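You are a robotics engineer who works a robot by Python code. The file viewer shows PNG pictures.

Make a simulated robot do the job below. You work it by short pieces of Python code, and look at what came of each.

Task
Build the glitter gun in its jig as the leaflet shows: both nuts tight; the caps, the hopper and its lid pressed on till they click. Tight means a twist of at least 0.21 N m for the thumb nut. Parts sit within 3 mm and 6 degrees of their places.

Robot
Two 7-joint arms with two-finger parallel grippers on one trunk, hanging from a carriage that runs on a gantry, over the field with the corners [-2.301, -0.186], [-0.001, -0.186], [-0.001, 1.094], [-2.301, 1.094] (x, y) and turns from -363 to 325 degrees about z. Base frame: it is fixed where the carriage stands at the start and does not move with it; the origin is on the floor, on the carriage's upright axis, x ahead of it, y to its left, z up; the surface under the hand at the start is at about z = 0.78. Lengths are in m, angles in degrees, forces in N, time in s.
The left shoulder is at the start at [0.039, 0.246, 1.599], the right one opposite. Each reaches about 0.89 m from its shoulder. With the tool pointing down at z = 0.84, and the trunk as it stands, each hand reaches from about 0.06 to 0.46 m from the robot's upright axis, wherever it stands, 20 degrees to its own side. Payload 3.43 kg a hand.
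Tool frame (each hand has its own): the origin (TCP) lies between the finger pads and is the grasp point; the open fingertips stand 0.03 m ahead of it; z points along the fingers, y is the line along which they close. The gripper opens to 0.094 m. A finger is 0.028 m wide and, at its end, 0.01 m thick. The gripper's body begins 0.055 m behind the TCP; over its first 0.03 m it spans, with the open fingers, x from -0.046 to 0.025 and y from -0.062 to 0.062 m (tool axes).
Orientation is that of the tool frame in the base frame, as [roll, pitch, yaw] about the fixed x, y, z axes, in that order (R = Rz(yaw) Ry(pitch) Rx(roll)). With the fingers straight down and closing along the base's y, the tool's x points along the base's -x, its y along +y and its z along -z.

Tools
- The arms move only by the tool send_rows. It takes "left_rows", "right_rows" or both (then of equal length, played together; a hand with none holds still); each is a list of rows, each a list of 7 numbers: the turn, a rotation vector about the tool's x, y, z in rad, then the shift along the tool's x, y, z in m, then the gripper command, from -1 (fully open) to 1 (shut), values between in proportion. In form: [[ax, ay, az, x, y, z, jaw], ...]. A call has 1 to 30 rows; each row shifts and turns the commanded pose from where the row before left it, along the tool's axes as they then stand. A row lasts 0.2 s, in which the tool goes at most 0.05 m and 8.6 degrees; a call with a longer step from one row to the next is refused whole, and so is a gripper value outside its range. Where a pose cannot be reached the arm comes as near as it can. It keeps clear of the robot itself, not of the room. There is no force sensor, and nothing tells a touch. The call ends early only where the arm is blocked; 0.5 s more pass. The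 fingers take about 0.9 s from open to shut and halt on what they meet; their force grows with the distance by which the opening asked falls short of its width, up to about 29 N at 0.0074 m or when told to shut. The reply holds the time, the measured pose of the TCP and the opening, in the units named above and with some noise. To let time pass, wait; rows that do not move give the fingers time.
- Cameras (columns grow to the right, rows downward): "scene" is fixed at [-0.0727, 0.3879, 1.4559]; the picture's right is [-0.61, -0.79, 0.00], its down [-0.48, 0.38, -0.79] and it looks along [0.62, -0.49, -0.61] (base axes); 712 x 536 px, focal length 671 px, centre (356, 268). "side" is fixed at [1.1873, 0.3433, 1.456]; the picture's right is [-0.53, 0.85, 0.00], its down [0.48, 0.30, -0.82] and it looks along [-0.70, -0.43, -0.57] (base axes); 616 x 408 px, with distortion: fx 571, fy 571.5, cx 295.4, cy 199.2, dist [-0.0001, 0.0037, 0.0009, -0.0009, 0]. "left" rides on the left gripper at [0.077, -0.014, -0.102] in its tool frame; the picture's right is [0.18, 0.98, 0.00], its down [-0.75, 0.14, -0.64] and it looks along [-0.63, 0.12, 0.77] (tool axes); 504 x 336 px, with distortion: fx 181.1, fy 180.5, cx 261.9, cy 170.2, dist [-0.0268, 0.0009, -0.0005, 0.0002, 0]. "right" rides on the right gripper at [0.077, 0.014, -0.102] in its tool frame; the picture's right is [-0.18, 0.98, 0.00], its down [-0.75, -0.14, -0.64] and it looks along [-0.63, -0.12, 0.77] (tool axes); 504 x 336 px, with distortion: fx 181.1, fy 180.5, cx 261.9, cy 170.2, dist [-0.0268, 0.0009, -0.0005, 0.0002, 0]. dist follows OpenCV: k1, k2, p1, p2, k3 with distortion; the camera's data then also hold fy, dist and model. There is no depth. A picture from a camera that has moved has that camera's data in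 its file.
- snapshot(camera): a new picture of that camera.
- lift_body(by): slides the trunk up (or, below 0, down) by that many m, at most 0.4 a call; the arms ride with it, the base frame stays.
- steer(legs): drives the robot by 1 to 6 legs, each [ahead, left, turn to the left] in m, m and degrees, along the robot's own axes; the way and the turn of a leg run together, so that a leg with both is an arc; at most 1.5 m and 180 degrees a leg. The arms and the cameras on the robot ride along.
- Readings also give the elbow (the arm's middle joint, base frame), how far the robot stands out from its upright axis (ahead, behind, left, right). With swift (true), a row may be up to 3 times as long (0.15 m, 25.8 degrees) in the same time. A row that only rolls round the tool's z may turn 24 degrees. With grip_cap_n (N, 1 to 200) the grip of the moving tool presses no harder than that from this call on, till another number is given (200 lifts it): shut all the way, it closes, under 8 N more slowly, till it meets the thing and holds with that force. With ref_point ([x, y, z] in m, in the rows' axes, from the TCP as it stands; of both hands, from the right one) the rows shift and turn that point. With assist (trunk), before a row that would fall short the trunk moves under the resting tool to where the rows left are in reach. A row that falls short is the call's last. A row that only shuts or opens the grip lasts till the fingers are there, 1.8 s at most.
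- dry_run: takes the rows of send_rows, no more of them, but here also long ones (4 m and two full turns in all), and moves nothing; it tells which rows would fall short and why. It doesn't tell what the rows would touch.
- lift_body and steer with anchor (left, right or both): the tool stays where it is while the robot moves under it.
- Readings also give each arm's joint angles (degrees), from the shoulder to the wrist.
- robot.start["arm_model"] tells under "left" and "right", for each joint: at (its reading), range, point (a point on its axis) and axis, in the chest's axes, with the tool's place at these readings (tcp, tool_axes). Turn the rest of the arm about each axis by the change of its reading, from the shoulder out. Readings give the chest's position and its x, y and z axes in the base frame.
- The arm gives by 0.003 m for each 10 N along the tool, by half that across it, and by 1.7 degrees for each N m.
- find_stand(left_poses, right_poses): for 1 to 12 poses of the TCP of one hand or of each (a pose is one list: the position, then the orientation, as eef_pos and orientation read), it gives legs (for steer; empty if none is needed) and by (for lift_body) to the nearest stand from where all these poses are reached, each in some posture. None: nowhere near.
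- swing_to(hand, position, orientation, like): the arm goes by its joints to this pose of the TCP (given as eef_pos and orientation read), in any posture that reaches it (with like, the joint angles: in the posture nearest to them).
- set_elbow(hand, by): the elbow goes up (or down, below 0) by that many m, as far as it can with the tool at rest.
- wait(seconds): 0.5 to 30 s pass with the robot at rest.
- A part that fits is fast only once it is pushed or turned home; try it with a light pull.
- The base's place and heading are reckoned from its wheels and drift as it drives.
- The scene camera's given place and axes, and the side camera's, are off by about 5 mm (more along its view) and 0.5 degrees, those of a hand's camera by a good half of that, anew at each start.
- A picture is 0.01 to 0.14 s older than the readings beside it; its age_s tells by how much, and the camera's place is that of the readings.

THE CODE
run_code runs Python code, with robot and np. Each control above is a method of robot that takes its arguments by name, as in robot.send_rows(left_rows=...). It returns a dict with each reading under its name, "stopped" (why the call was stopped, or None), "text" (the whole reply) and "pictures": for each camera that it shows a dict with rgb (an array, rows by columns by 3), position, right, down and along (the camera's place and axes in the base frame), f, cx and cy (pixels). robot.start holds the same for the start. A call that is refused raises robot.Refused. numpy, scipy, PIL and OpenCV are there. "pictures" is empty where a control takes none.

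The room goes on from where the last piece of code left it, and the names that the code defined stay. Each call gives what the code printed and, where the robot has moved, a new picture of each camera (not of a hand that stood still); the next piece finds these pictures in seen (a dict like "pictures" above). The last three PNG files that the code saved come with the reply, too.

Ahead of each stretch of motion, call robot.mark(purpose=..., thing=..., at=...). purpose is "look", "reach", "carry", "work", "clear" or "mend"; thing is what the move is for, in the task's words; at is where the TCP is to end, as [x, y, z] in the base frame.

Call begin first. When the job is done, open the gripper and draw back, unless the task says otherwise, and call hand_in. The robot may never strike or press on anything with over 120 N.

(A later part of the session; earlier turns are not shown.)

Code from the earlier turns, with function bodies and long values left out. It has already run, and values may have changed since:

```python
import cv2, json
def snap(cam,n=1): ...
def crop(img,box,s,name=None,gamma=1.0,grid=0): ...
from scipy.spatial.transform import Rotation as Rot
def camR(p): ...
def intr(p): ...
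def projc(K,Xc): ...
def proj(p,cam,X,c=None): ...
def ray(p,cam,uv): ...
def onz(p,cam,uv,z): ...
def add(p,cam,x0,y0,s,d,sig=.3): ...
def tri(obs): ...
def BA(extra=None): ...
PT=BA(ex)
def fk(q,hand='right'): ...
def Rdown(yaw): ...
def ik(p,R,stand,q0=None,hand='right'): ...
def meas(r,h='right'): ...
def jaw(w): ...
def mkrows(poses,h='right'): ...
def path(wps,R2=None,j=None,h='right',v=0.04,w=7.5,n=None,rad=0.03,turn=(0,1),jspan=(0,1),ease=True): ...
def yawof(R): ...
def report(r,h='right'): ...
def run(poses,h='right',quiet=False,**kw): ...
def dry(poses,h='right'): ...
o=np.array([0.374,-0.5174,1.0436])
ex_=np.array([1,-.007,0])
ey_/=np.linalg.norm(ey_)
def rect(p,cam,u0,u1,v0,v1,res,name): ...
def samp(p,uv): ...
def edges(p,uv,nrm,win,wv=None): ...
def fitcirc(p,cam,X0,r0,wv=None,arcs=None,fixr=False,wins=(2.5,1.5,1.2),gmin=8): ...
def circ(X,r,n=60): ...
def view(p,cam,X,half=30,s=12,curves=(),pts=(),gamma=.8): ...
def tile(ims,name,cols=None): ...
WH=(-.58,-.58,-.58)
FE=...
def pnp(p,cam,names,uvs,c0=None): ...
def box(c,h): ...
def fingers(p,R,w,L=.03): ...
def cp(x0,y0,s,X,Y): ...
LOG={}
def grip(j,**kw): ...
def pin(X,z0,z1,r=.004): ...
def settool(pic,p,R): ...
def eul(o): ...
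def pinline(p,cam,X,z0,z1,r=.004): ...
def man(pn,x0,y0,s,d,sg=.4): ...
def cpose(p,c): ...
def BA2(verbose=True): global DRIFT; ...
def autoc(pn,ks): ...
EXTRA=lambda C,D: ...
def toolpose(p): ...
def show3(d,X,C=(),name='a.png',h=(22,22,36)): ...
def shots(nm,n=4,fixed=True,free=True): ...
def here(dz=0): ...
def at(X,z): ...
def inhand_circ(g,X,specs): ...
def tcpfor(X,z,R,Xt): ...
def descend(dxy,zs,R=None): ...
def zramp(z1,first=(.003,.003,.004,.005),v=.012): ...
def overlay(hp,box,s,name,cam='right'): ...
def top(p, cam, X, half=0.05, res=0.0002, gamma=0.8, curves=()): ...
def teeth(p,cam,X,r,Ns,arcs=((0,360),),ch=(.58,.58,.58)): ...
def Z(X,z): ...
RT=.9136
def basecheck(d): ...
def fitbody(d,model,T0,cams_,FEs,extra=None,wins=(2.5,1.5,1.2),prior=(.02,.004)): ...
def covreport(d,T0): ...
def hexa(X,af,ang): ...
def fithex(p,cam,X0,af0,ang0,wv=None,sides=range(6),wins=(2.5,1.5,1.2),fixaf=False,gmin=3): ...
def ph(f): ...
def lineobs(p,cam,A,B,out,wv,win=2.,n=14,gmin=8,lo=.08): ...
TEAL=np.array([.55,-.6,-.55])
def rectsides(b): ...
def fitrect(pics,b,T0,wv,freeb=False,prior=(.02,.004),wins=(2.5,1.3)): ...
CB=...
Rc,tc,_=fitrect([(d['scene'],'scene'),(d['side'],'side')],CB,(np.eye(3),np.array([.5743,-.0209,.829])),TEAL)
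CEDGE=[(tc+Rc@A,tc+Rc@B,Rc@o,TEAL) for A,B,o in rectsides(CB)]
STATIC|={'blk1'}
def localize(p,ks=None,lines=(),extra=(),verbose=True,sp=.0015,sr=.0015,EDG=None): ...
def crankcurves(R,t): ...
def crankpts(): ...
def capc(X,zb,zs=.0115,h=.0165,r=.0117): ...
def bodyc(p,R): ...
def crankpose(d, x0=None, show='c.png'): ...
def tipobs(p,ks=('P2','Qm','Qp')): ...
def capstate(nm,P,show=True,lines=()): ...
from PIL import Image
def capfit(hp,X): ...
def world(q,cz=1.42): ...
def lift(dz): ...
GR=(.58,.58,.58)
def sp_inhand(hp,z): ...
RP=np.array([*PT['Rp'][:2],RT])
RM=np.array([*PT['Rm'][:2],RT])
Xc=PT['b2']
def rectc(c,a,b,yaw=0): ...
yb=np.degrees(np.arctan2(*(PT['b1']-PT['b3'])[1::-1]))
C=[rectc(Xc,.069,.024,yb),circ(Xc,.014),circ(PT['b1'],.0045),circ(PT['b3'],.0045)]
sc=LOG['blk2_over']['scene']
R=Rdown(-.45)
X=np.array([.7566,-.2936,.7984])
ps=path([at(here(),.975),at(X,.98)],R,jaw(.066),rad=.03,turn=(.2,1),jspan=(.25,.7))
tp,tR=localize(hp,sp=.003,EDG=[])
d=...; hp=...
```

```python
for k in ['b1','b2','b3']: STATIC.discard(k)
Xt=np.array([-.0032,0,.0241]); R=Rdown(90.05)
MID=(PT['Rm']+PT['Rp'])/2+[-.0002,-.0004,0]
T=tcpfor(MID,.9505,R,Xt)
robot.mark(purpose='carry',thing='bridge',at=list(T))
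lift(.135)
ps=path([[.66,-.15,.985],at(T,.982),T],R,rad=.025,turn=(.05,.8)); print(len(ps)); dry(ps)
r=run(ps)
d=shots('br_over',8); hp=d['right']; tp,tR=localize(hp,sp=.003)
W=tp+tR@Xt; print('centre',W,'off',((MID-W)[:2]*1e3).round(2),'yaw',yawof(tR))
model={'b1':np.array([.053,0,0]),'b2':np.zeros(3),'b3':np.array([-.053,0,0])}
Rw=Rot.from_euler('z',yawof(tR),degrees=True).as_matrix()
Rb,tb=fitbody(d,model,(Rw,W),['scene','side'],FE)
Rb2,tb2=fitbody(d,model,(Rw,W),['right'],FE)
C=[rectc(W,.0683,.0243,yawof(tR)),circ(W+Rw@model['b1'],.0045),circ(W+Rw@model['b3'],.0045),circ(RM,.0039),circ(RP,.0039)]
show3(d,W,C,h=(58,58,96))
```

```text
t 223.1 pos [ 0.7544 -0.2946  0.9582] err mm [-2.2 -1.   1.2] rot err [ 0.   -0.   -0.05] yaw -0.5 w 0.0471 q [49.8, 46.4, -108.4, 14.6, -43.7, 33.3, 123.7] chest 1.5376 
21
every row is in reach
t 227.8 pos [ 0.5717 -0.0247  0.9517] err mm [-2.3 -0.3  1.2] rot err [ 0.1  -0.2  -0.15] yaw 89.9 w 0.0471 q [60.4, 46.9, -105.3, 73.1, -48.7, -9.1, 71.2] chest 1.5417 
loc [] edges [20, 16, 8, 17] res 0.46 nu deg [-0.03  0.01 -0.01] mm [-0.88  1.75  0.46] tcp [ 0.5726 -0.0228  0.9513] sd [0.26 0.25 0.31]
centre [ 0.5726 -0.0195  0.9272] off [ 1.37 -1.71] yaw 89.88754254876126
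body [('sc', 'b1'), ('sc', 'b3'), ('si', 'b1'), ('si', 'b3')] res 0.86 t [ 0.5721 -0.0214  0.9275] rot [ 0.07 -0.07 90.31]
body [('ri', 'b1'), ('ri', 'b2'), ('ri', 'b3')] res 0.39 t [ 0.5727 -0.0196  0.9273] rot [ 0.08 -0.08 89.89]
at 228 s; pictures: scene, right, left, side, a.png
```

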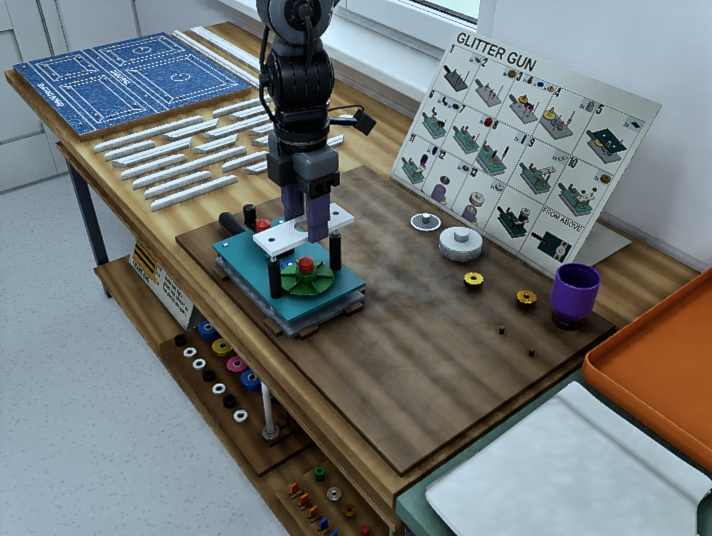

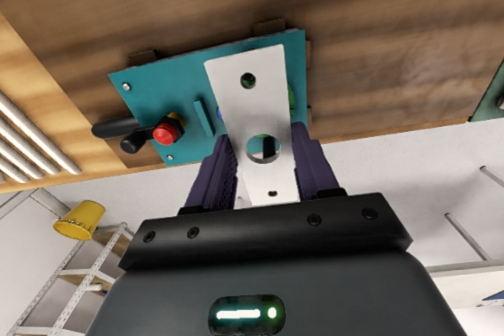

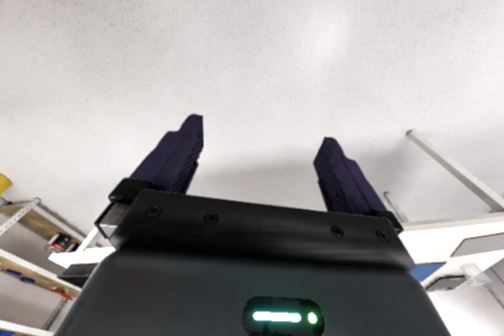

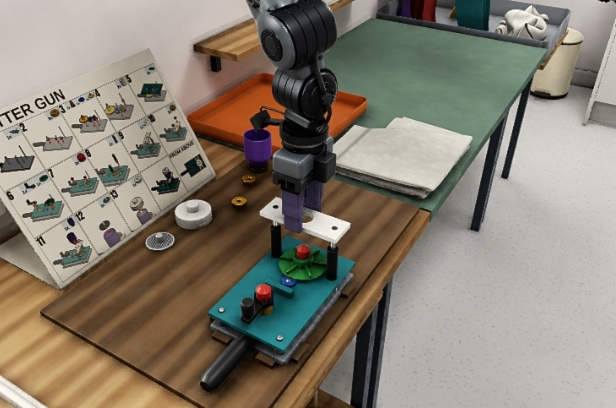

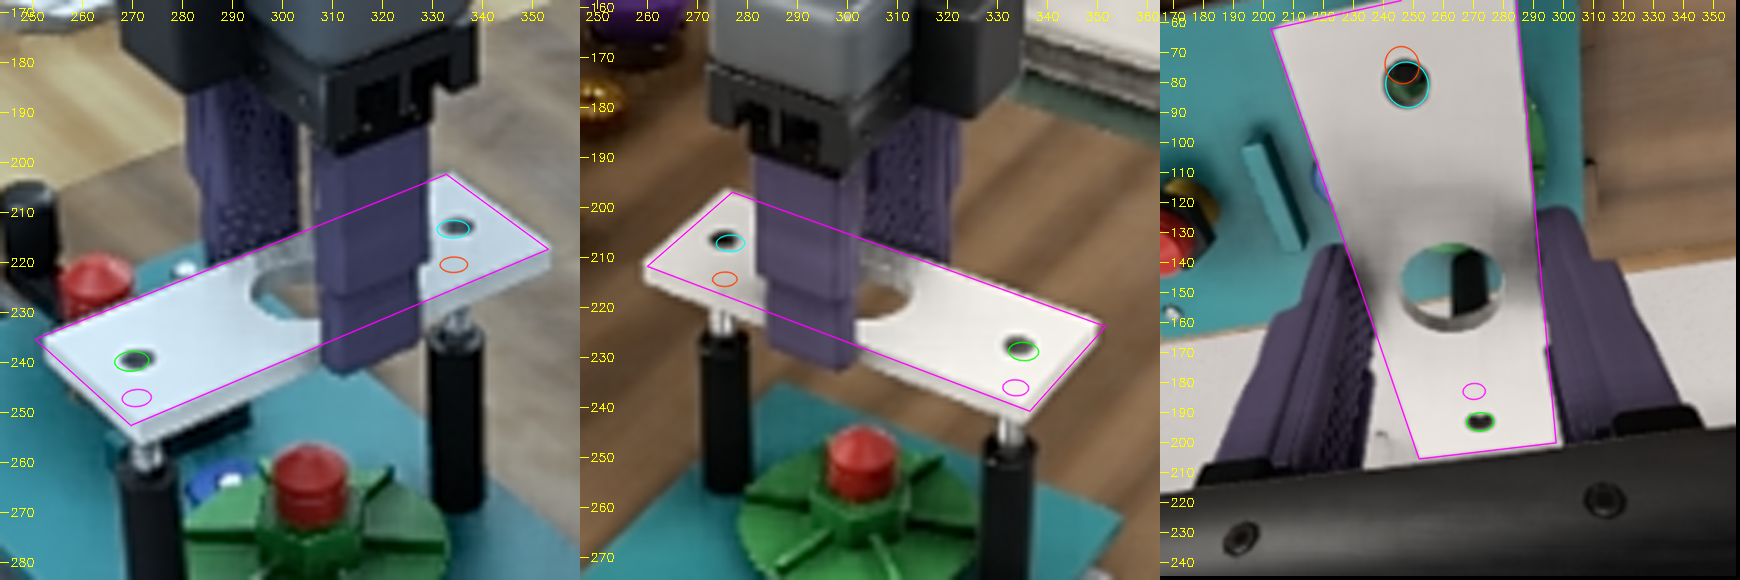

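```python
print(CB,Rc,tc,TEAL)
for k in ['green_over','red1_pre','red2_pre','blk2_hover','blk1_pre','br_hover','br_grip']:
    dd=LOG[k]
    if 'scene' in dd:
        print(k,end=' '); fitrect([(dd['scene'],'scene'),(dd['side'],'side')],CB,(Rc,tc),TEAL,prior=(.003,.002))
dd=LOG['br_grip']
for k in ['Rm','Rp']:
    print(k)
    A=[];b=[]
    for c in ['scene','side']:
        l=pinline(dd[c],c,PT[k],.895,.909,.0039); print(c,l)
tile([view(dd[c],c,Z(PT[k],.9),16,14,[circ(Z(PT[k],RT),.0039),circ(Z(PT[k],.8885),.0086),circ(Z(PT[k],.8885),.0039)]) for k in ['Rm','Rp'] for c in ['scene','side']],'a.png',cols=4)
hp=d['right']; im=crop(hp['rgbf'],(90,15,330,175),7,None,.8,20)
for A,B,o_,wv in CEDGE:
    q=((proj(hp,'right',np.linspace(A,B,30))-[90,15]+.5)*7*8).astype(np.int32); cv2.polylines(im,[q],False,(255,0,255),1,cv2.LINE_AA,3)
Image.fromarray(im).save('b.png')
```

```text
[-0.055   0.1652 -0.068   0.0683] [[ 1.      0.0033  0.0005]
 [-0.0033  1.     -0.0004]
 [-0.0005  0.0004  1.    ]] [ 0.5743 -0.0211  0.8287] [ 0.55 -0.6  -0.55]
green_over rect n 90 med res 0.34 t [ 0.5744 -0.021   0.8287] rot [ 0.03  0.04 -0.19] [-0.055   0.1652 -0.068   0.0683]
red1_pre rect n 109 med res 0.34 t [ 0.5743 -0.0211  0.8287] rot [ 0.01  0.05 -0.19] [-0.055   0.1652 -0.068   0.0683]
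red2_pre rect n 108 med res 0.33 t [ 0.5738 -0.0211  0.8287] rot [ 0.05  0.01 -0.3 ] [-0.055   0.1652 -0.068   0.0683]
blk2_hover rect n 107 med res 0.35 t [ 0.5738 -0.0211  0.8287] rot [ 0.04  0.01 -0.28] [-0.055   0.1652 -0.068   0.0683]
blk1_pre rect n 107 med res 0.33 t [ 0.5738 -0.0212  0.8287] rot [ 0.03  0.03 -0.28] [-0.055   0.1652 -0.068   0.0683]
br_hover rect n 104 med res 0.32 t [ 0.5739 -0.0211  0.8287] rot [ 0.03  0.02 -0.3 ] [-0.055   0.1652 -0.068   0.0683]
br_grip rect n 104 med res 0.31 t [ 0.5738 -0.0211  0.8287] rot [ 0.04  0.03 -0.29] [-0.055   0.1652 -0.068   0.0683]
Rm
scene {'uv': array([335.2771, 227.0603]), 'n': array([-0.9999,  0.0165]), 'z': np.float64(0.902), 'r': np.float64(0.00347347852740864), 'off': np.float64(-0.9821324417254135), 'q': np.float64(82.25407774811379)}
side {'uv': array([274.8966, 220.082 ]), 'n': array([-0.9998,  0.0208]), 'z': np.float64(0.902), 'r': np.float64(0.003552167827303627), 'off': np.float64(0.605561744295676), 'q': np.float64(86.15519523143135)}
Rp
scene {'uv': array([272.6407, 253.7874]), 'n': array([-0.996,  0.089]), 'z': np.float64(0.902), 'r': np.float64(0.003623920664733485), 'off': np.float64(-1.258774228200068), 'q': np.float64(80.34860715617361)}
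side {'uv': array([332.784 , 241.8939]), 'n': array([-0.9986, -0.0521]), 'z': np.float64(0.902), 'r': np.float64(0.0036723890581586826), 'off': np.float64(0.4725299156474314), 'q': np.float64(103.80972497612342)}
at 228 s; pictures: a.png, b.png
```

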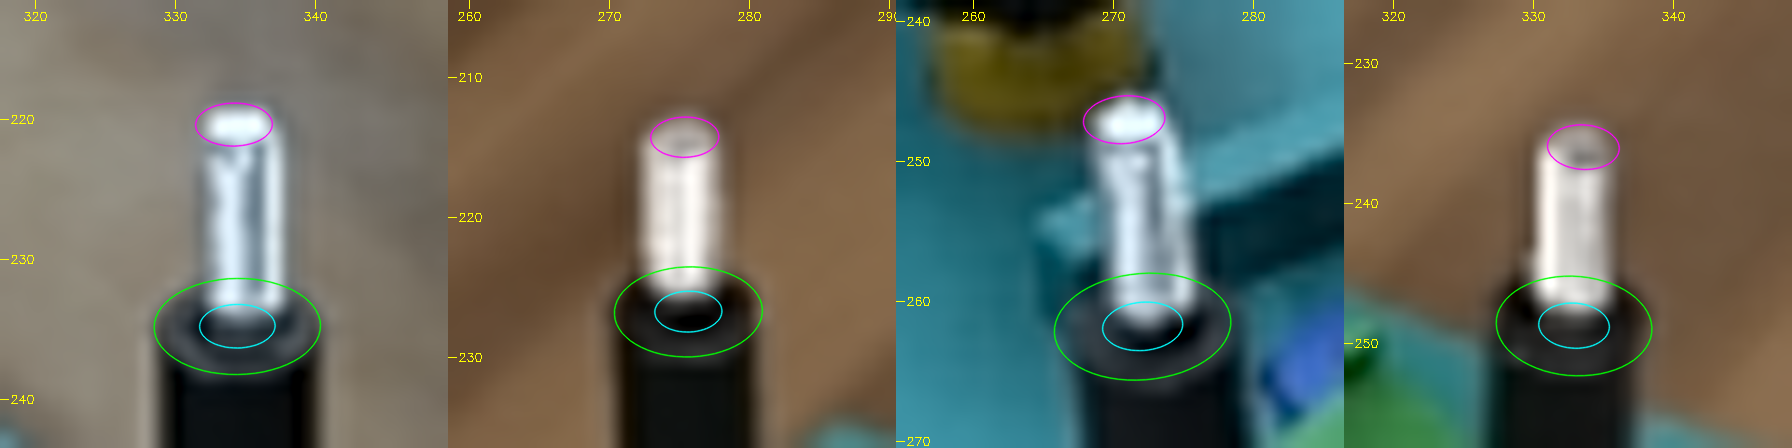

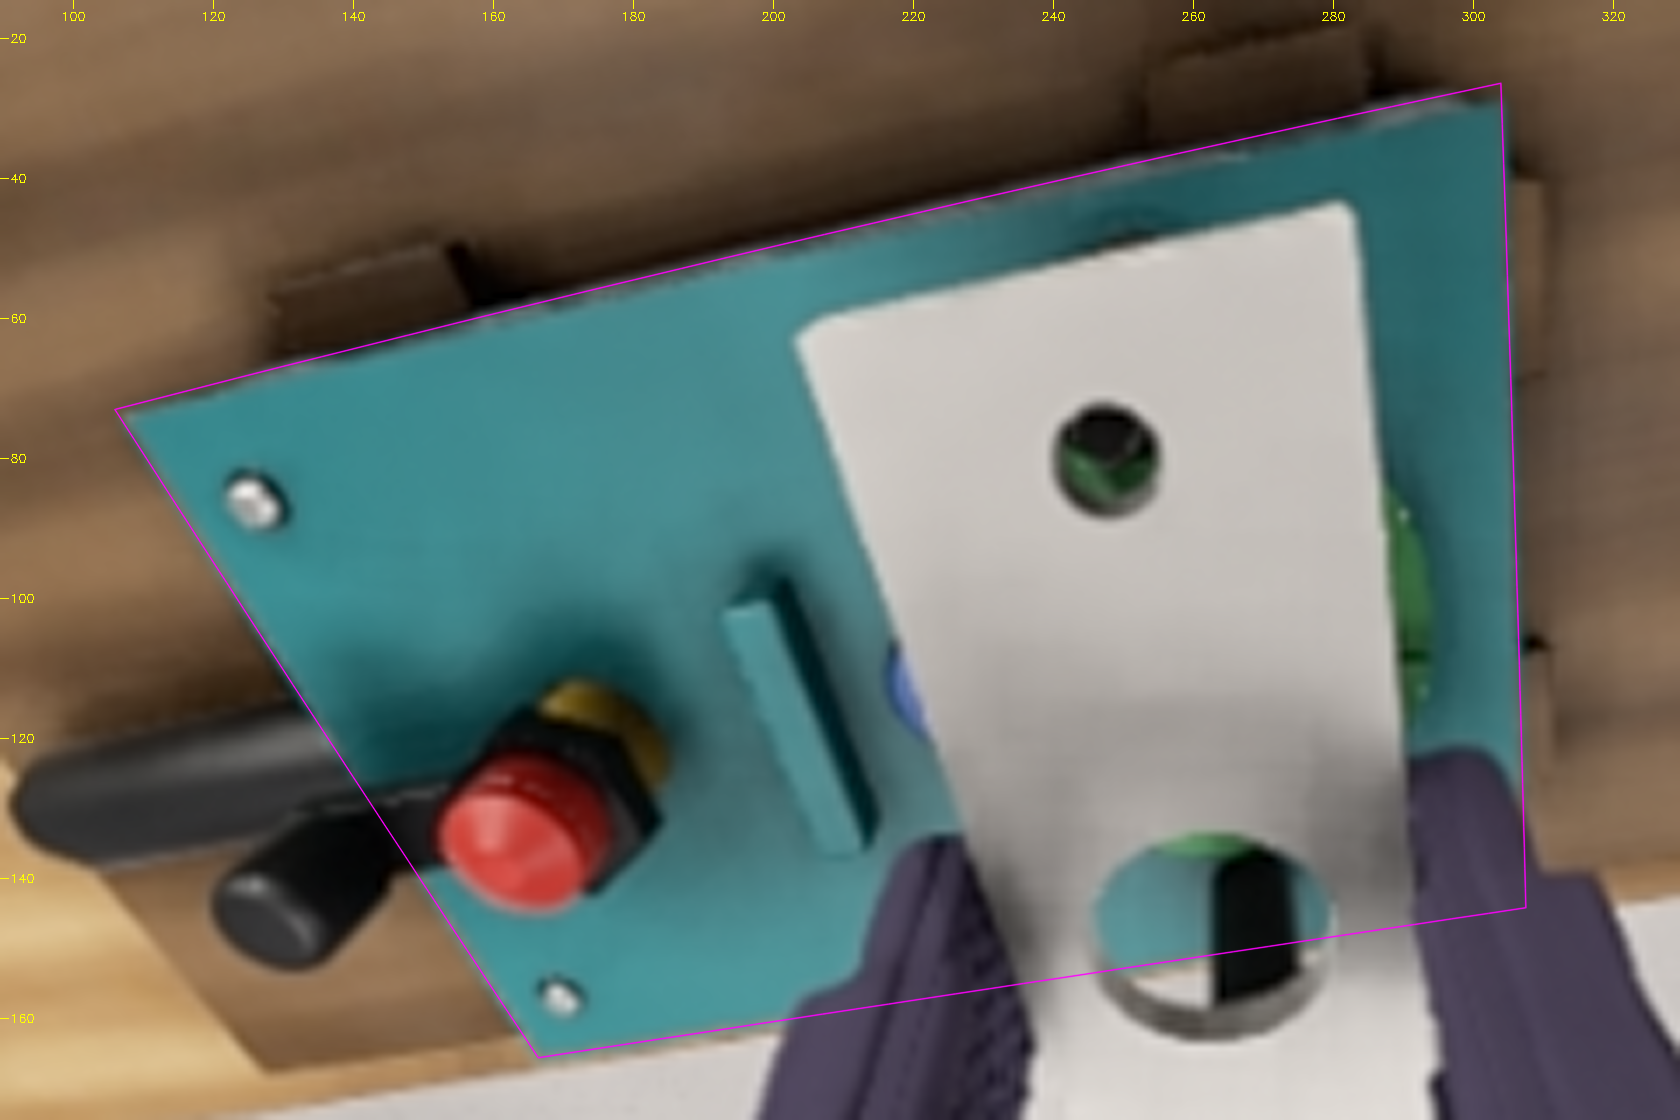

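```python
Rc,tc,_=fitrect([(LOG[k][c],c) for k in ['br_hover','br_grip','blk2_hover'] for c in ['scene','side']],CB,(Rc,tc),TEAL,prior=(.003,.002))
CEDGE=[(tc+Rc@np.array(A),tc+Rc@np.array(B),Rc@np.array(o_),TEAL) for A,B,o_ in rectsides(CB)]
for k in ['P1','P2','P3','Qm','Qp','Rm','Rp']: PT[k]=PT[k]+[-.0004,-.0002,0]
RM=Z(PT['Rm'],RT); RP=Z(PT['Rp'],RT); MID=(RM+RP)/2; print(MID)
hp=d['right']; p_,R_=meas(d['r']); settool(hp,np.array([.5722,-.0246,.9513]),R_)
import io,contextlib
ex=tipobs(hp); tp,tR=localize(hp,sp=.002,extra=ex); W=tp+tR@Xt; print('hand',W,yawof(tR))
for it in range(2): Rb,tb=fitbody(d,model,(Rw,np.array([.5721,-.0214,.9274])),['scene','side'],FE,prior=(.004,.004))
Rb3,tb3,_=fitrect([(d['scene'],'scene'),(d['side'],'side')],(-.0683,.0683,-.0243,.0243),(Rw,tb),WH,prior=(.004,.004))
```

```text
rect n 315 med res 0.33 t [ 0.5738 -0.0211  0.8287] rot [ 0.04  0.03 -0.3 ] [-0.055   0.1652 -0.068   0.0683]
[ 0.5738 -0.021   0.9136]
   tip Qm [-0.7   1.34] 3.39 0.82
   tip Qp [-0.27  1.51] 3.13 0.89
loc [] edges [20, 16, 8, 17] res 0.52 nu deg [-0.02  0.02 -0.2 ] mm [-0.1   1.78  0.06] tcp [ 0.5721 -0.0228  0.9514] sd [0.26 0.26 0.3 ]
hand [ 0.5722 -0.0196  0.9273] 89.7044889872415
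body [('sc', 'b1'), ('sc', 'b3'), ('si', 'b1'), ('si', 'b3')] res 1.01 t [ 0.5721 -0.0213  0.9275] rot [ 0.02 -0.02 90.08]
body [('sc', 'b1'), ('sc', 'b3'), ('si', 'b1'), ('si', 'b3')] res 1.01 t [ 0.5721 -0.0213  0.9275] rot [ 0.02 -0.02 90.08]
rect n 93 med res 0.58 t [ 0.5721 -0.0217  0.9273] rot [ 0.17 -0.17 90.28] [-0.0683  0.0683 -0.0243  0.0243]
at 228 s; pictures: none, as the robot has not moved
```

```python
r=run(descend([.0013,.0002],[.949,.947]))
def brstate(nm):
    d=shots(nm,8); p_,R_=toolpose(d['right']); W=p_+R_@Xt
    Rb,tb=fitbody(d,model,(Rw,W),['scene','side'],FE,prior=(.004,.004))
    Rb3,tb3,_=fitrect([(d['scene'],'scene'),(d['side'],'side')],(-.0683,.0683,-.0243,.0243),(Rw,tb),WH,prior=(.004,.004))
    ex=tipobs(d['right']); tp,tR=localize(d['right'],sp=.002,extra=ex,EDG=CEDGE[1:]); W=tp+tR@Xt; print('hand',W,yawof(tR))
    print('off',((MID-tb)[:2]*1e3).round(2),((MID-tb3)[:2]*1e3).round(2),((MID-W)[:2]*1e3).round(2))
    C=[rectc(tb,.0683,.0243,90.1),circ(tb+Rw@model['b1'],.0045),circ(tb+Rw@model['b3'],.0045),circ(RM,.0039),circ(RP,.0039)]
    tile([view(d['scene'],'scene',tb,58,5,C),view(d['side'],'side',tb,58,5,C),view(d['right'],'right',tb+Rw@model['b3'],20,14,C)],'a.png')
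    return d,tb
d,tb=brstate('br_over2')
```

```text
t 228.4 pos [ 0.5739 -0.0251  0.9495] err mm [-1.4 -0.9  2.5] rot err [ 0.1  -0.2  -0.15] yaw 89.9 w 0.0471 q [60.1, 46.5, -105.3, 72.1, -48.3, -8.8, 70.8] chest 1.5417 
body [('sc', 'b1'), ('sc', 'b3'), ('si', 'b1'), ('si', 'b3')] res 0.59 t [ 0.574  -0.0217  0.9243] rot [ 0.04 -0.04 90.14]
rect n 93 med res 0.61 t [ 0.5742 -0.0218  0.9242] rot [ 0.22 -0.24 90.23] [-0.0683  0.0683 -0.0243  0.0243]
   tip Qm [ 0.17 -0.39] 3.35 0.99
   tip Qp [ 0.58 -0.32] 3.39 1.0
loc [] edges [16, 8, 18] res 0.25 nu deg [ 0.03  0.03 -0.01] mm [-0.88  0.41  0.88] tcp [ 0.5741 -0.024   0.9485] sd [0.28 0.42 0.29]
hand [ 0.5742 -0.0208  0.9244] 89.89482820824794
off [-0.21  0.67] [-0.34  0.81] [-0.35 -0.24]
at 228 s; pictures: scene, right, side, a.png
```

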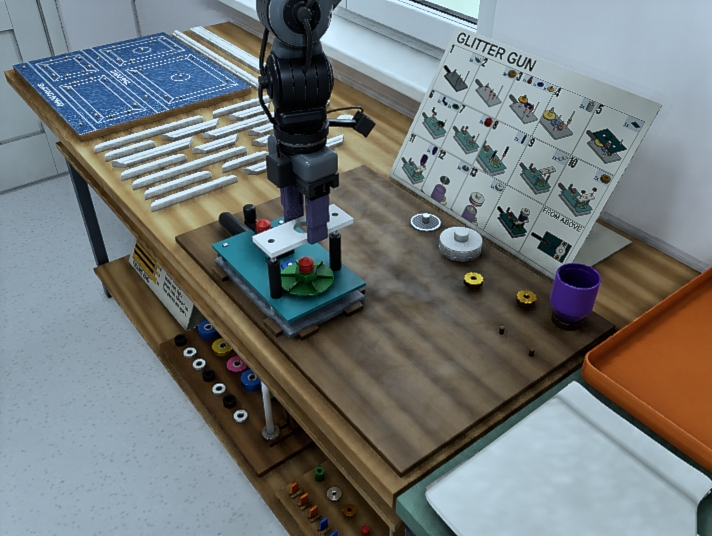

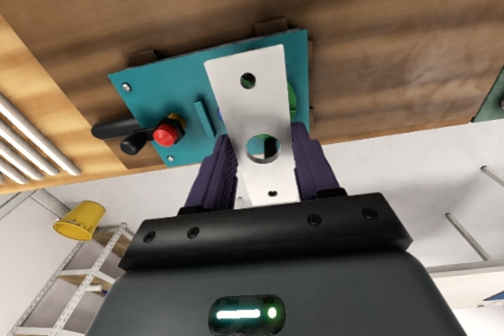

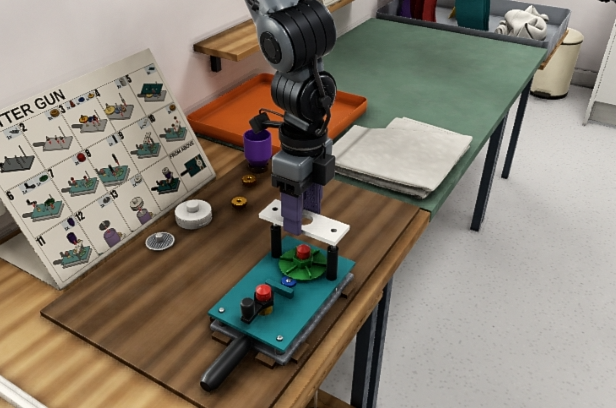

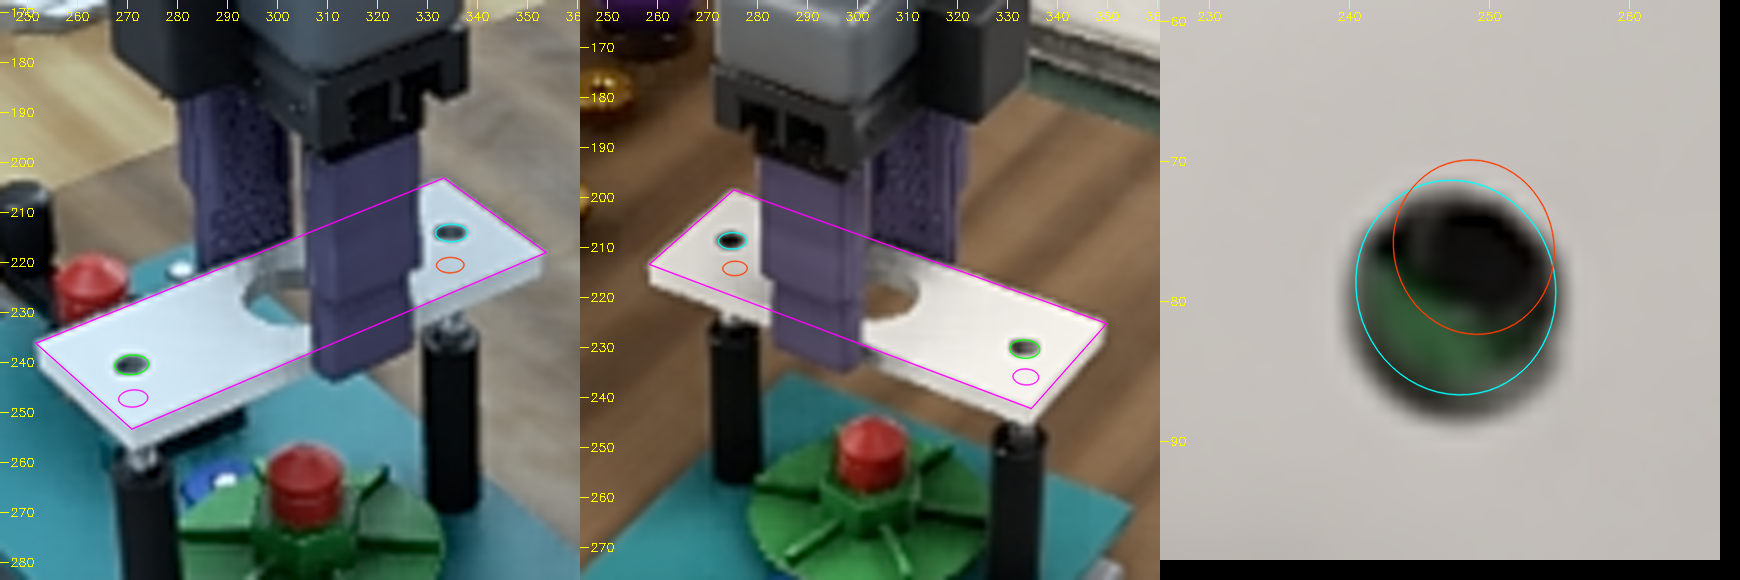

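```python
r=run(descend([-.0001,0],[.9445,.942,.9395,.937]))
d,tb=brstate('br_in')
```

```text
t 229.4 pos [ 0.573  -0.0233  0.9387] err mm [-2.2  0.9  1.7] rot err [ 0.1  -0.2  -0.15] yaw 89.9 w 0.0471 q [59.0, 45.3, -105.4, 70.1, -47.3, -8.4, 70.1] chest 1.5417 
body [('sc', 'b1'), ('sc', 'b3'), ('si', 'b1'), ('si', 'b3')] res 0.59 t [ 0.5733 -0.0215  0.914 ] rot [ 0.04 -0.04 90.01]
rect n 95 med res 0.56 t [ 0.5734 -0.0217  0.9141] rot [ 0.18 -0.25 90.25] [-0.0683  0.0683 -0.0243  0.0243]
   tip Qm [1.41 0.24] 3.54 0.97
   tip Qp [ 0.9  -0.54] 3.04 0.88
loc [] edges [16, 6, 18] res 0.26 nu deg [ 0.01  0.02 -0.02] mm [-1.54  0.24  0.51] tcp [ 0.5731 -0.0238  0.9379] sd [0.25 0.45 0.27]
hand [ 0.5732 -0.0205  0.9138] 89.88412065105742
off [0.56 0.42] [0.39 0.63] [ 0.61 -0.53]
at 229 s; pictures: scene, right, side, a.png
```

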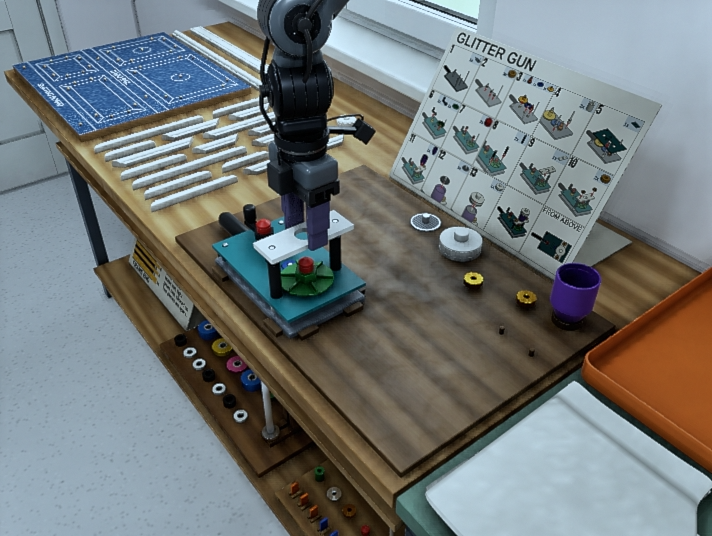

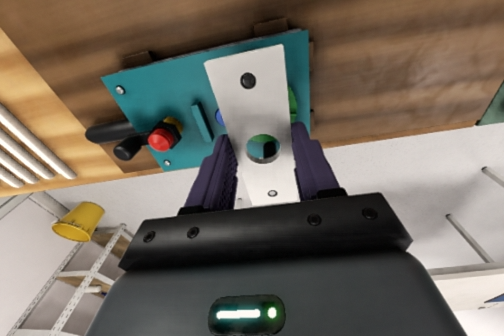

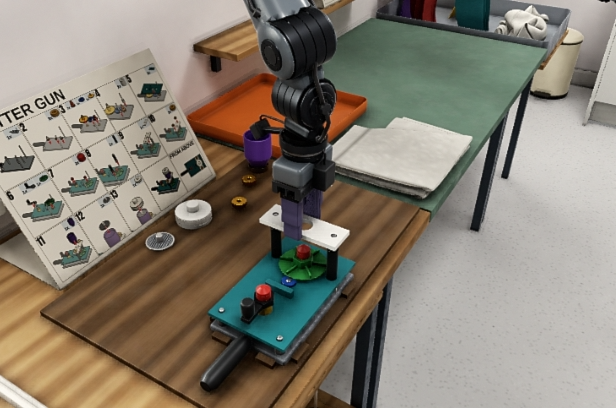

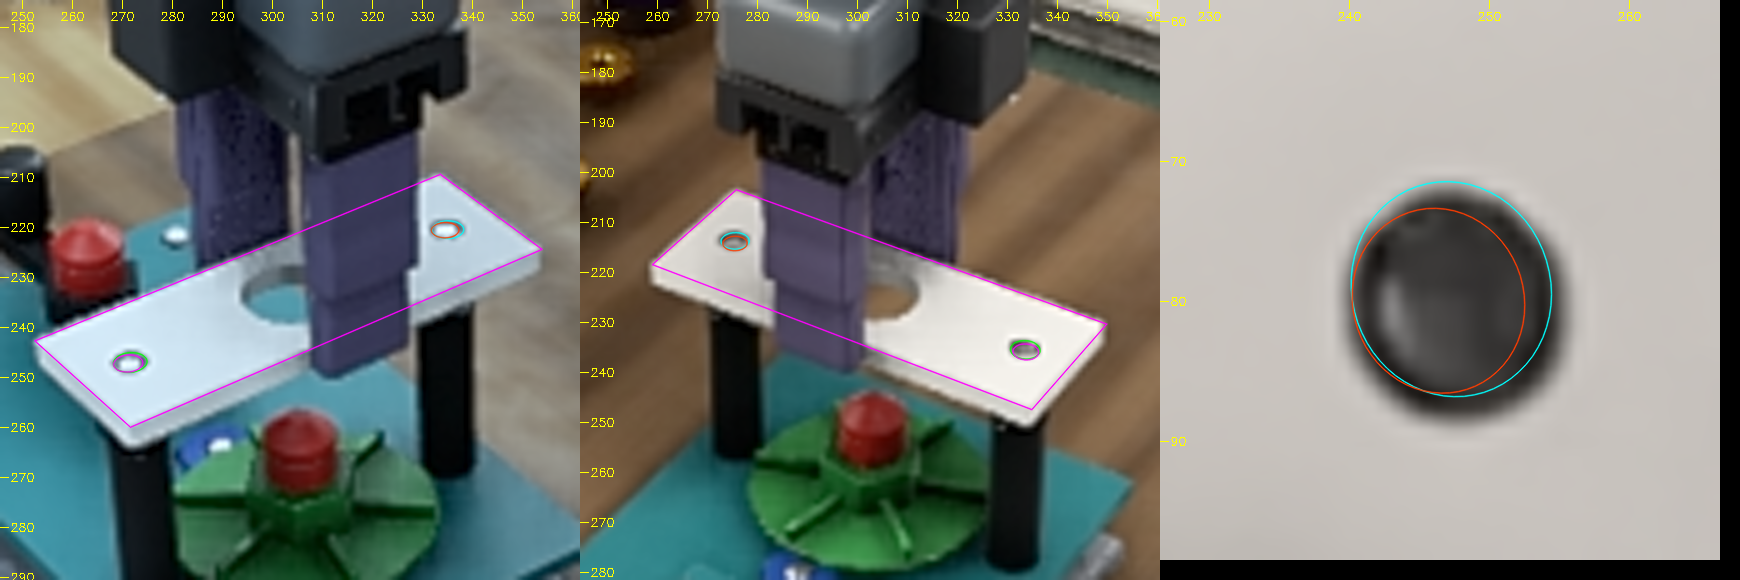

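```python
r=run(descend([.0002,0],[.932,.926,.9215,.9186]))
d,tb=brstate('br_down')
robot.mark(purpose='clear',thing='bridge',at=list(at(here(),.965)))
r=grip(jaw(.060))
dd=LOG['br_grip']
ims=[]
for k in ['nut1','nut2']:
    X=PT[k]; C=[circ(X,.0146),circ(X-[0,0,.0133],.009),circ(X,.0042)]
    ims+=[view(dd[c],c,X-[0,0,.006],16,14,C,gamma=.6) for c in ['scene','side']]
ims+=[view(LOG['red2_pre']['right'],'right',PT['nut2']-[0,0,.005],44,5,gamma=.6),view(LOG['red2_pre']['right'],'right',PT['nut1']-[0,0,.005],32,7,gamma=.6),view(LOG['blk1_pre']['right'],'right',PT['nut1']-[0,0,.005],28,8,gamma=.6),view(LOG['green_pre']['right'],'right',PT['nut1']-[0,0,.005],28,8,gamma=.6)]
tile(ims,'b.png',cols=4)
```

```text
t 230.4 pos [ 0.574  -0.0235  0.9218] err mm [-1.4  0.7  3.2] rot err [ 0.1  -0.1  -0.15] yaw 89.9 w 0.0471 q [57.1, 43.1, -105.5, 66.0, -45.6, -7.3, 68.9] chest 1.5418 
code50:24: RuntimeWarning: Mean of empty slice.
  print('body',[(c[:2],k) for c,k,_,_ in ob],'res %.2f'%np.sqrt((s.fun[:-6]**2).mean()),'t',t,'rot',np.degrees(Rot.from_matrix(R).as_rotvec()).round(2))
numpy/_core/_methods.py:144: RuntimeWarning: invalid value encountered in scalar divide
  ret = ret.dtype.type(ret / rcount)
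body [] res nan t [ 0.5751 -0.0208  0.8953] rot [ 0.    0.   89.89]
rect n 88 med res 0.82 t [ 0.5733 -0.0185  0.8974] rot [-1.47  1.94 88.09] [-0.0683  0.0683 -0.0243  0.0243]
   tip Qm [0.05 0.07] 3.34 0.79
   tip Qp [ 0.63 -0.44] 3.67 0.88
loc [] edges [16, 17] res 0.25 nu deg [-0.02 -0.    0.  ] mm [-1.11 -0.23  1.23] tcp [ 0.574  -0.0243  0.9206] sd [0.22 0.3  0.25]
hand [ 0.574  -0.021   0.8965] 89.9010082999851
off [-1.29 -0.23] [ 0.55 -2.5 ] [-0.19  0.01]
t 231.4 pos [ 0.5742 -0.0243  0.9193] err mm [-1.2 -0.1  0.7] rot err [-0.   -0.1  -0.15] yaw 89.9 w 0.06 q [57.0, 43.0, -105.5, 65.7, -45.5, -7.2, 68.8] chest 1.5417
at 231 s; pictures: scene, right, side, a.png, b.png
```

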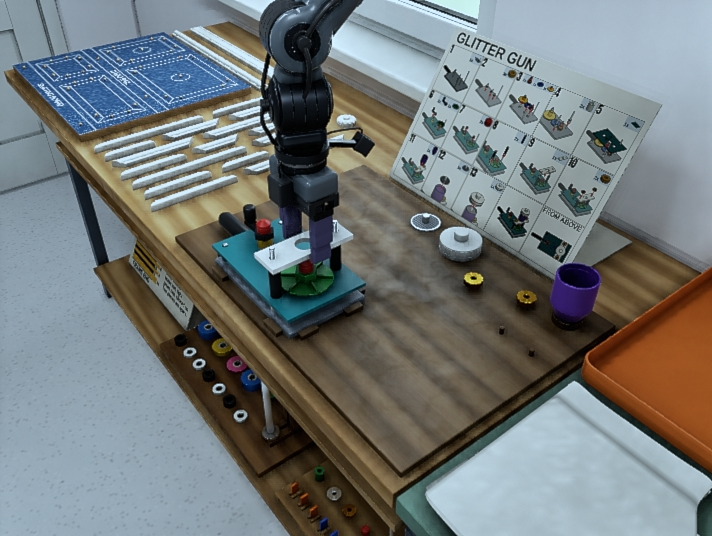

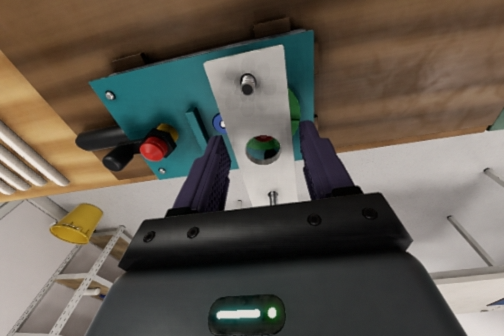

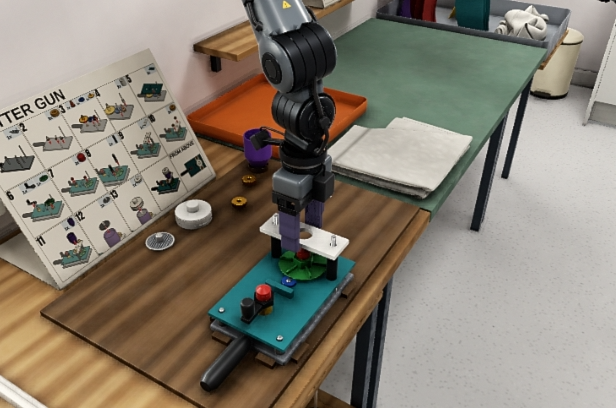

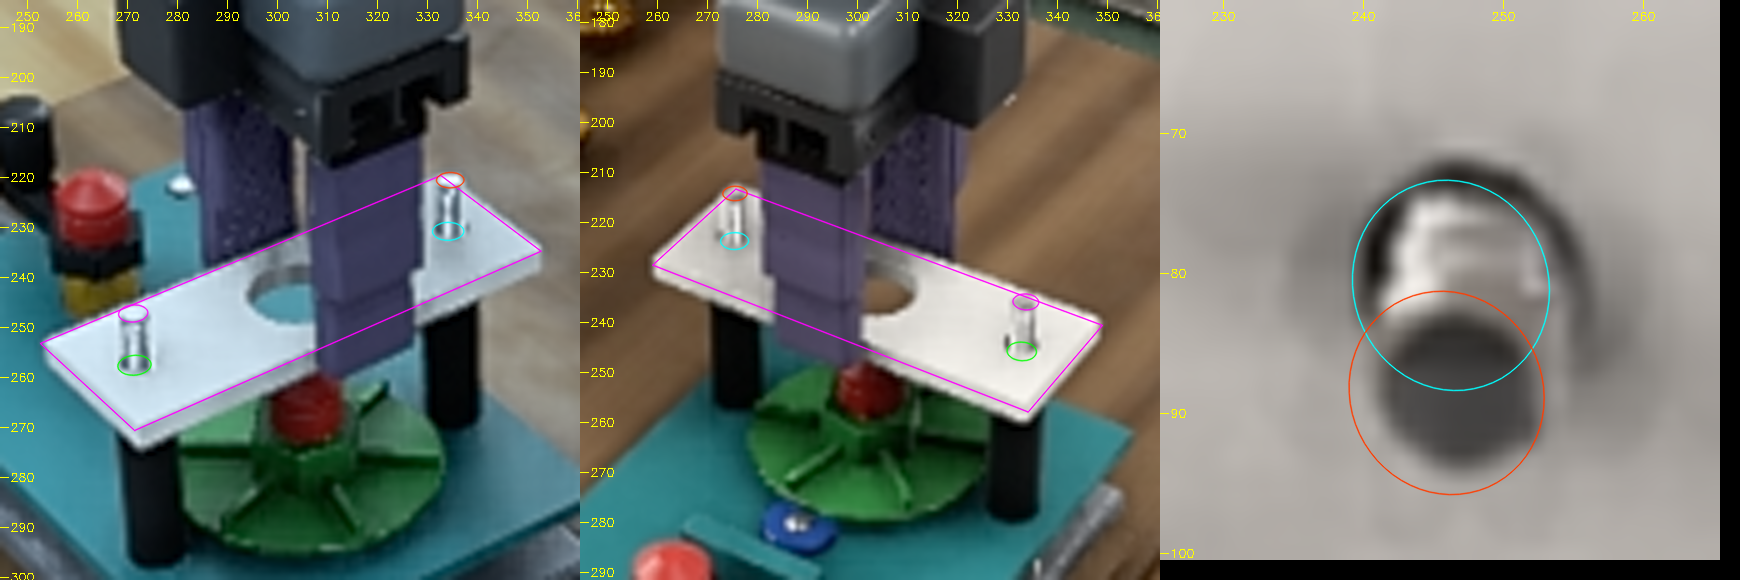

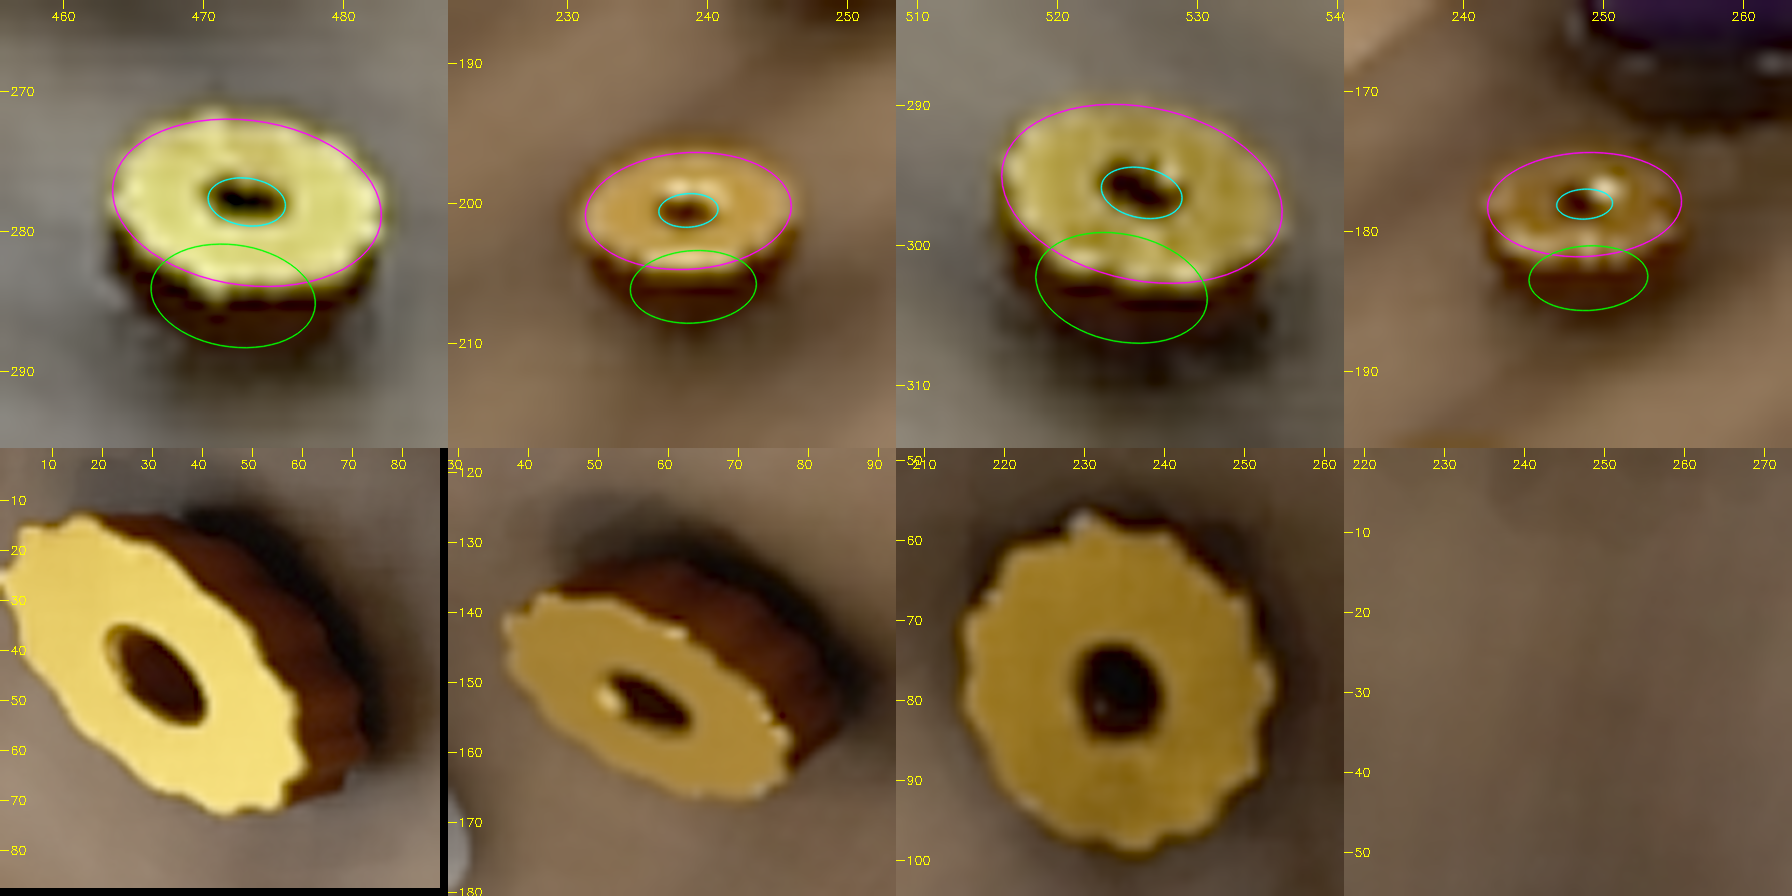

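```python
X=PT['nut1']; STATIC.discard('nut1'); R=Rdown(200)
ps=path([at(here(),.962),[.53,-.12,.955],at(X,.88),at(X,.8238)],R,jaw(.046),rad=.035,turn=(.1,.88),jspan=(.2,.6)); print(len(ps)); dry(ps)
robot.mark(purpose='reach',thing='thumb nut',at=list(at(X,.8238)))
r=run(ps)
d=shots('nut1_pre',8); hp=d['right']; tp,tR=localize(hp,sp=.002,EDG=[])
def nutfit(hp,X):
    tp,tR=toolpose(hp); f=fitcirc(hp,'right',X,.0042,(.7,.7,.1),gmin=6)
    if f: print('  hole r %.2f inl %.2f'%(f['r']*1e3,f['inl']),f['X'],'in tool',(tR.T@(f['X']-tp)*1e3).round(2))
    g=fitcirc(hp,'right',X,.0149,(-.7,-.7,.3),gmin=6,wins=(2.5,2,1.8))
    if g: print('  rim  r %.2f inl %.2f'%(g['r']*1e3,g['inl']),g['X'],'in tool',(tR.T@(g['X']-tp)*1e3).round(2))
    return f,g
f,g=nutfit(hp,X)
show3(d,X,[circ(X,.0149),circ(f['X'],f['r']),circ(X-[0,0,.0133],.009)],h=(18,18,29))
Rb,tb,_=fitrect([(d['scene'],'scene'),(d['side'],'side')],(-.0683,.0683,-.0243,.0243),(Rw,Z(MID,.8965)),WH,prior=(.01,.004))
fs=[fitcirc(d[c],c,tb,.014,GR) for c in ['scene','side']]; print([(f['X'],f['r'],f['inl']) for f in fs])
tile([top(d[c],c,tb,.08,.0002,curves=[rectc(tb,.0683,.0243,90.1),circ(tb,.014)]) for c in ['scene','side']],'b.png')
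```

```text
25
every row is in reach
t 237.0 pos [ 0.448  -0.2458  0.8261] err mm [-2.3 -0.6  2.3] rot err [-0.15 -0.16  0.1 ] yaw -159.9 w 0.0459 q [39.6, 56.2, -121.2, 78.6, -12.8, -14.5, -44.3] chest 1.5388 
loc [] edges [] res 0.00 nu deg [0. 0. 0.] mm [0. 0. 0.] tcp [ 0.4497 -0.2454  0.8244] sd [2. 2. 2.]
  hole r 4.75 inl 0.81 [ 0.4504 -0.245   0.8043] in tool [ 0.76 -0.17 20.11]
  rim  r 14.35 inl 0.51 [ 0.4504 -0.245   0.8043] in tool [ 0.71 -0.22 20.11]
rect n 104 med res 0.30 t [ 0.574  -0.0215  0.8966] rot [ 0.   -0.08 90.2 ] [-0.0683  0.0683 -0.0243  0.0243]
[(array([ 0.5737, -0.0212,  0.8966]), np.float64(0.014145907699419844), np.float64(1.0)), (array([ 0.5738, -0.0216,  0.8966]), np.float64(0.014127944522159179), np.float64(1.0))]
at 237 s; pictures: scene, right, side, a.png, b.png
```

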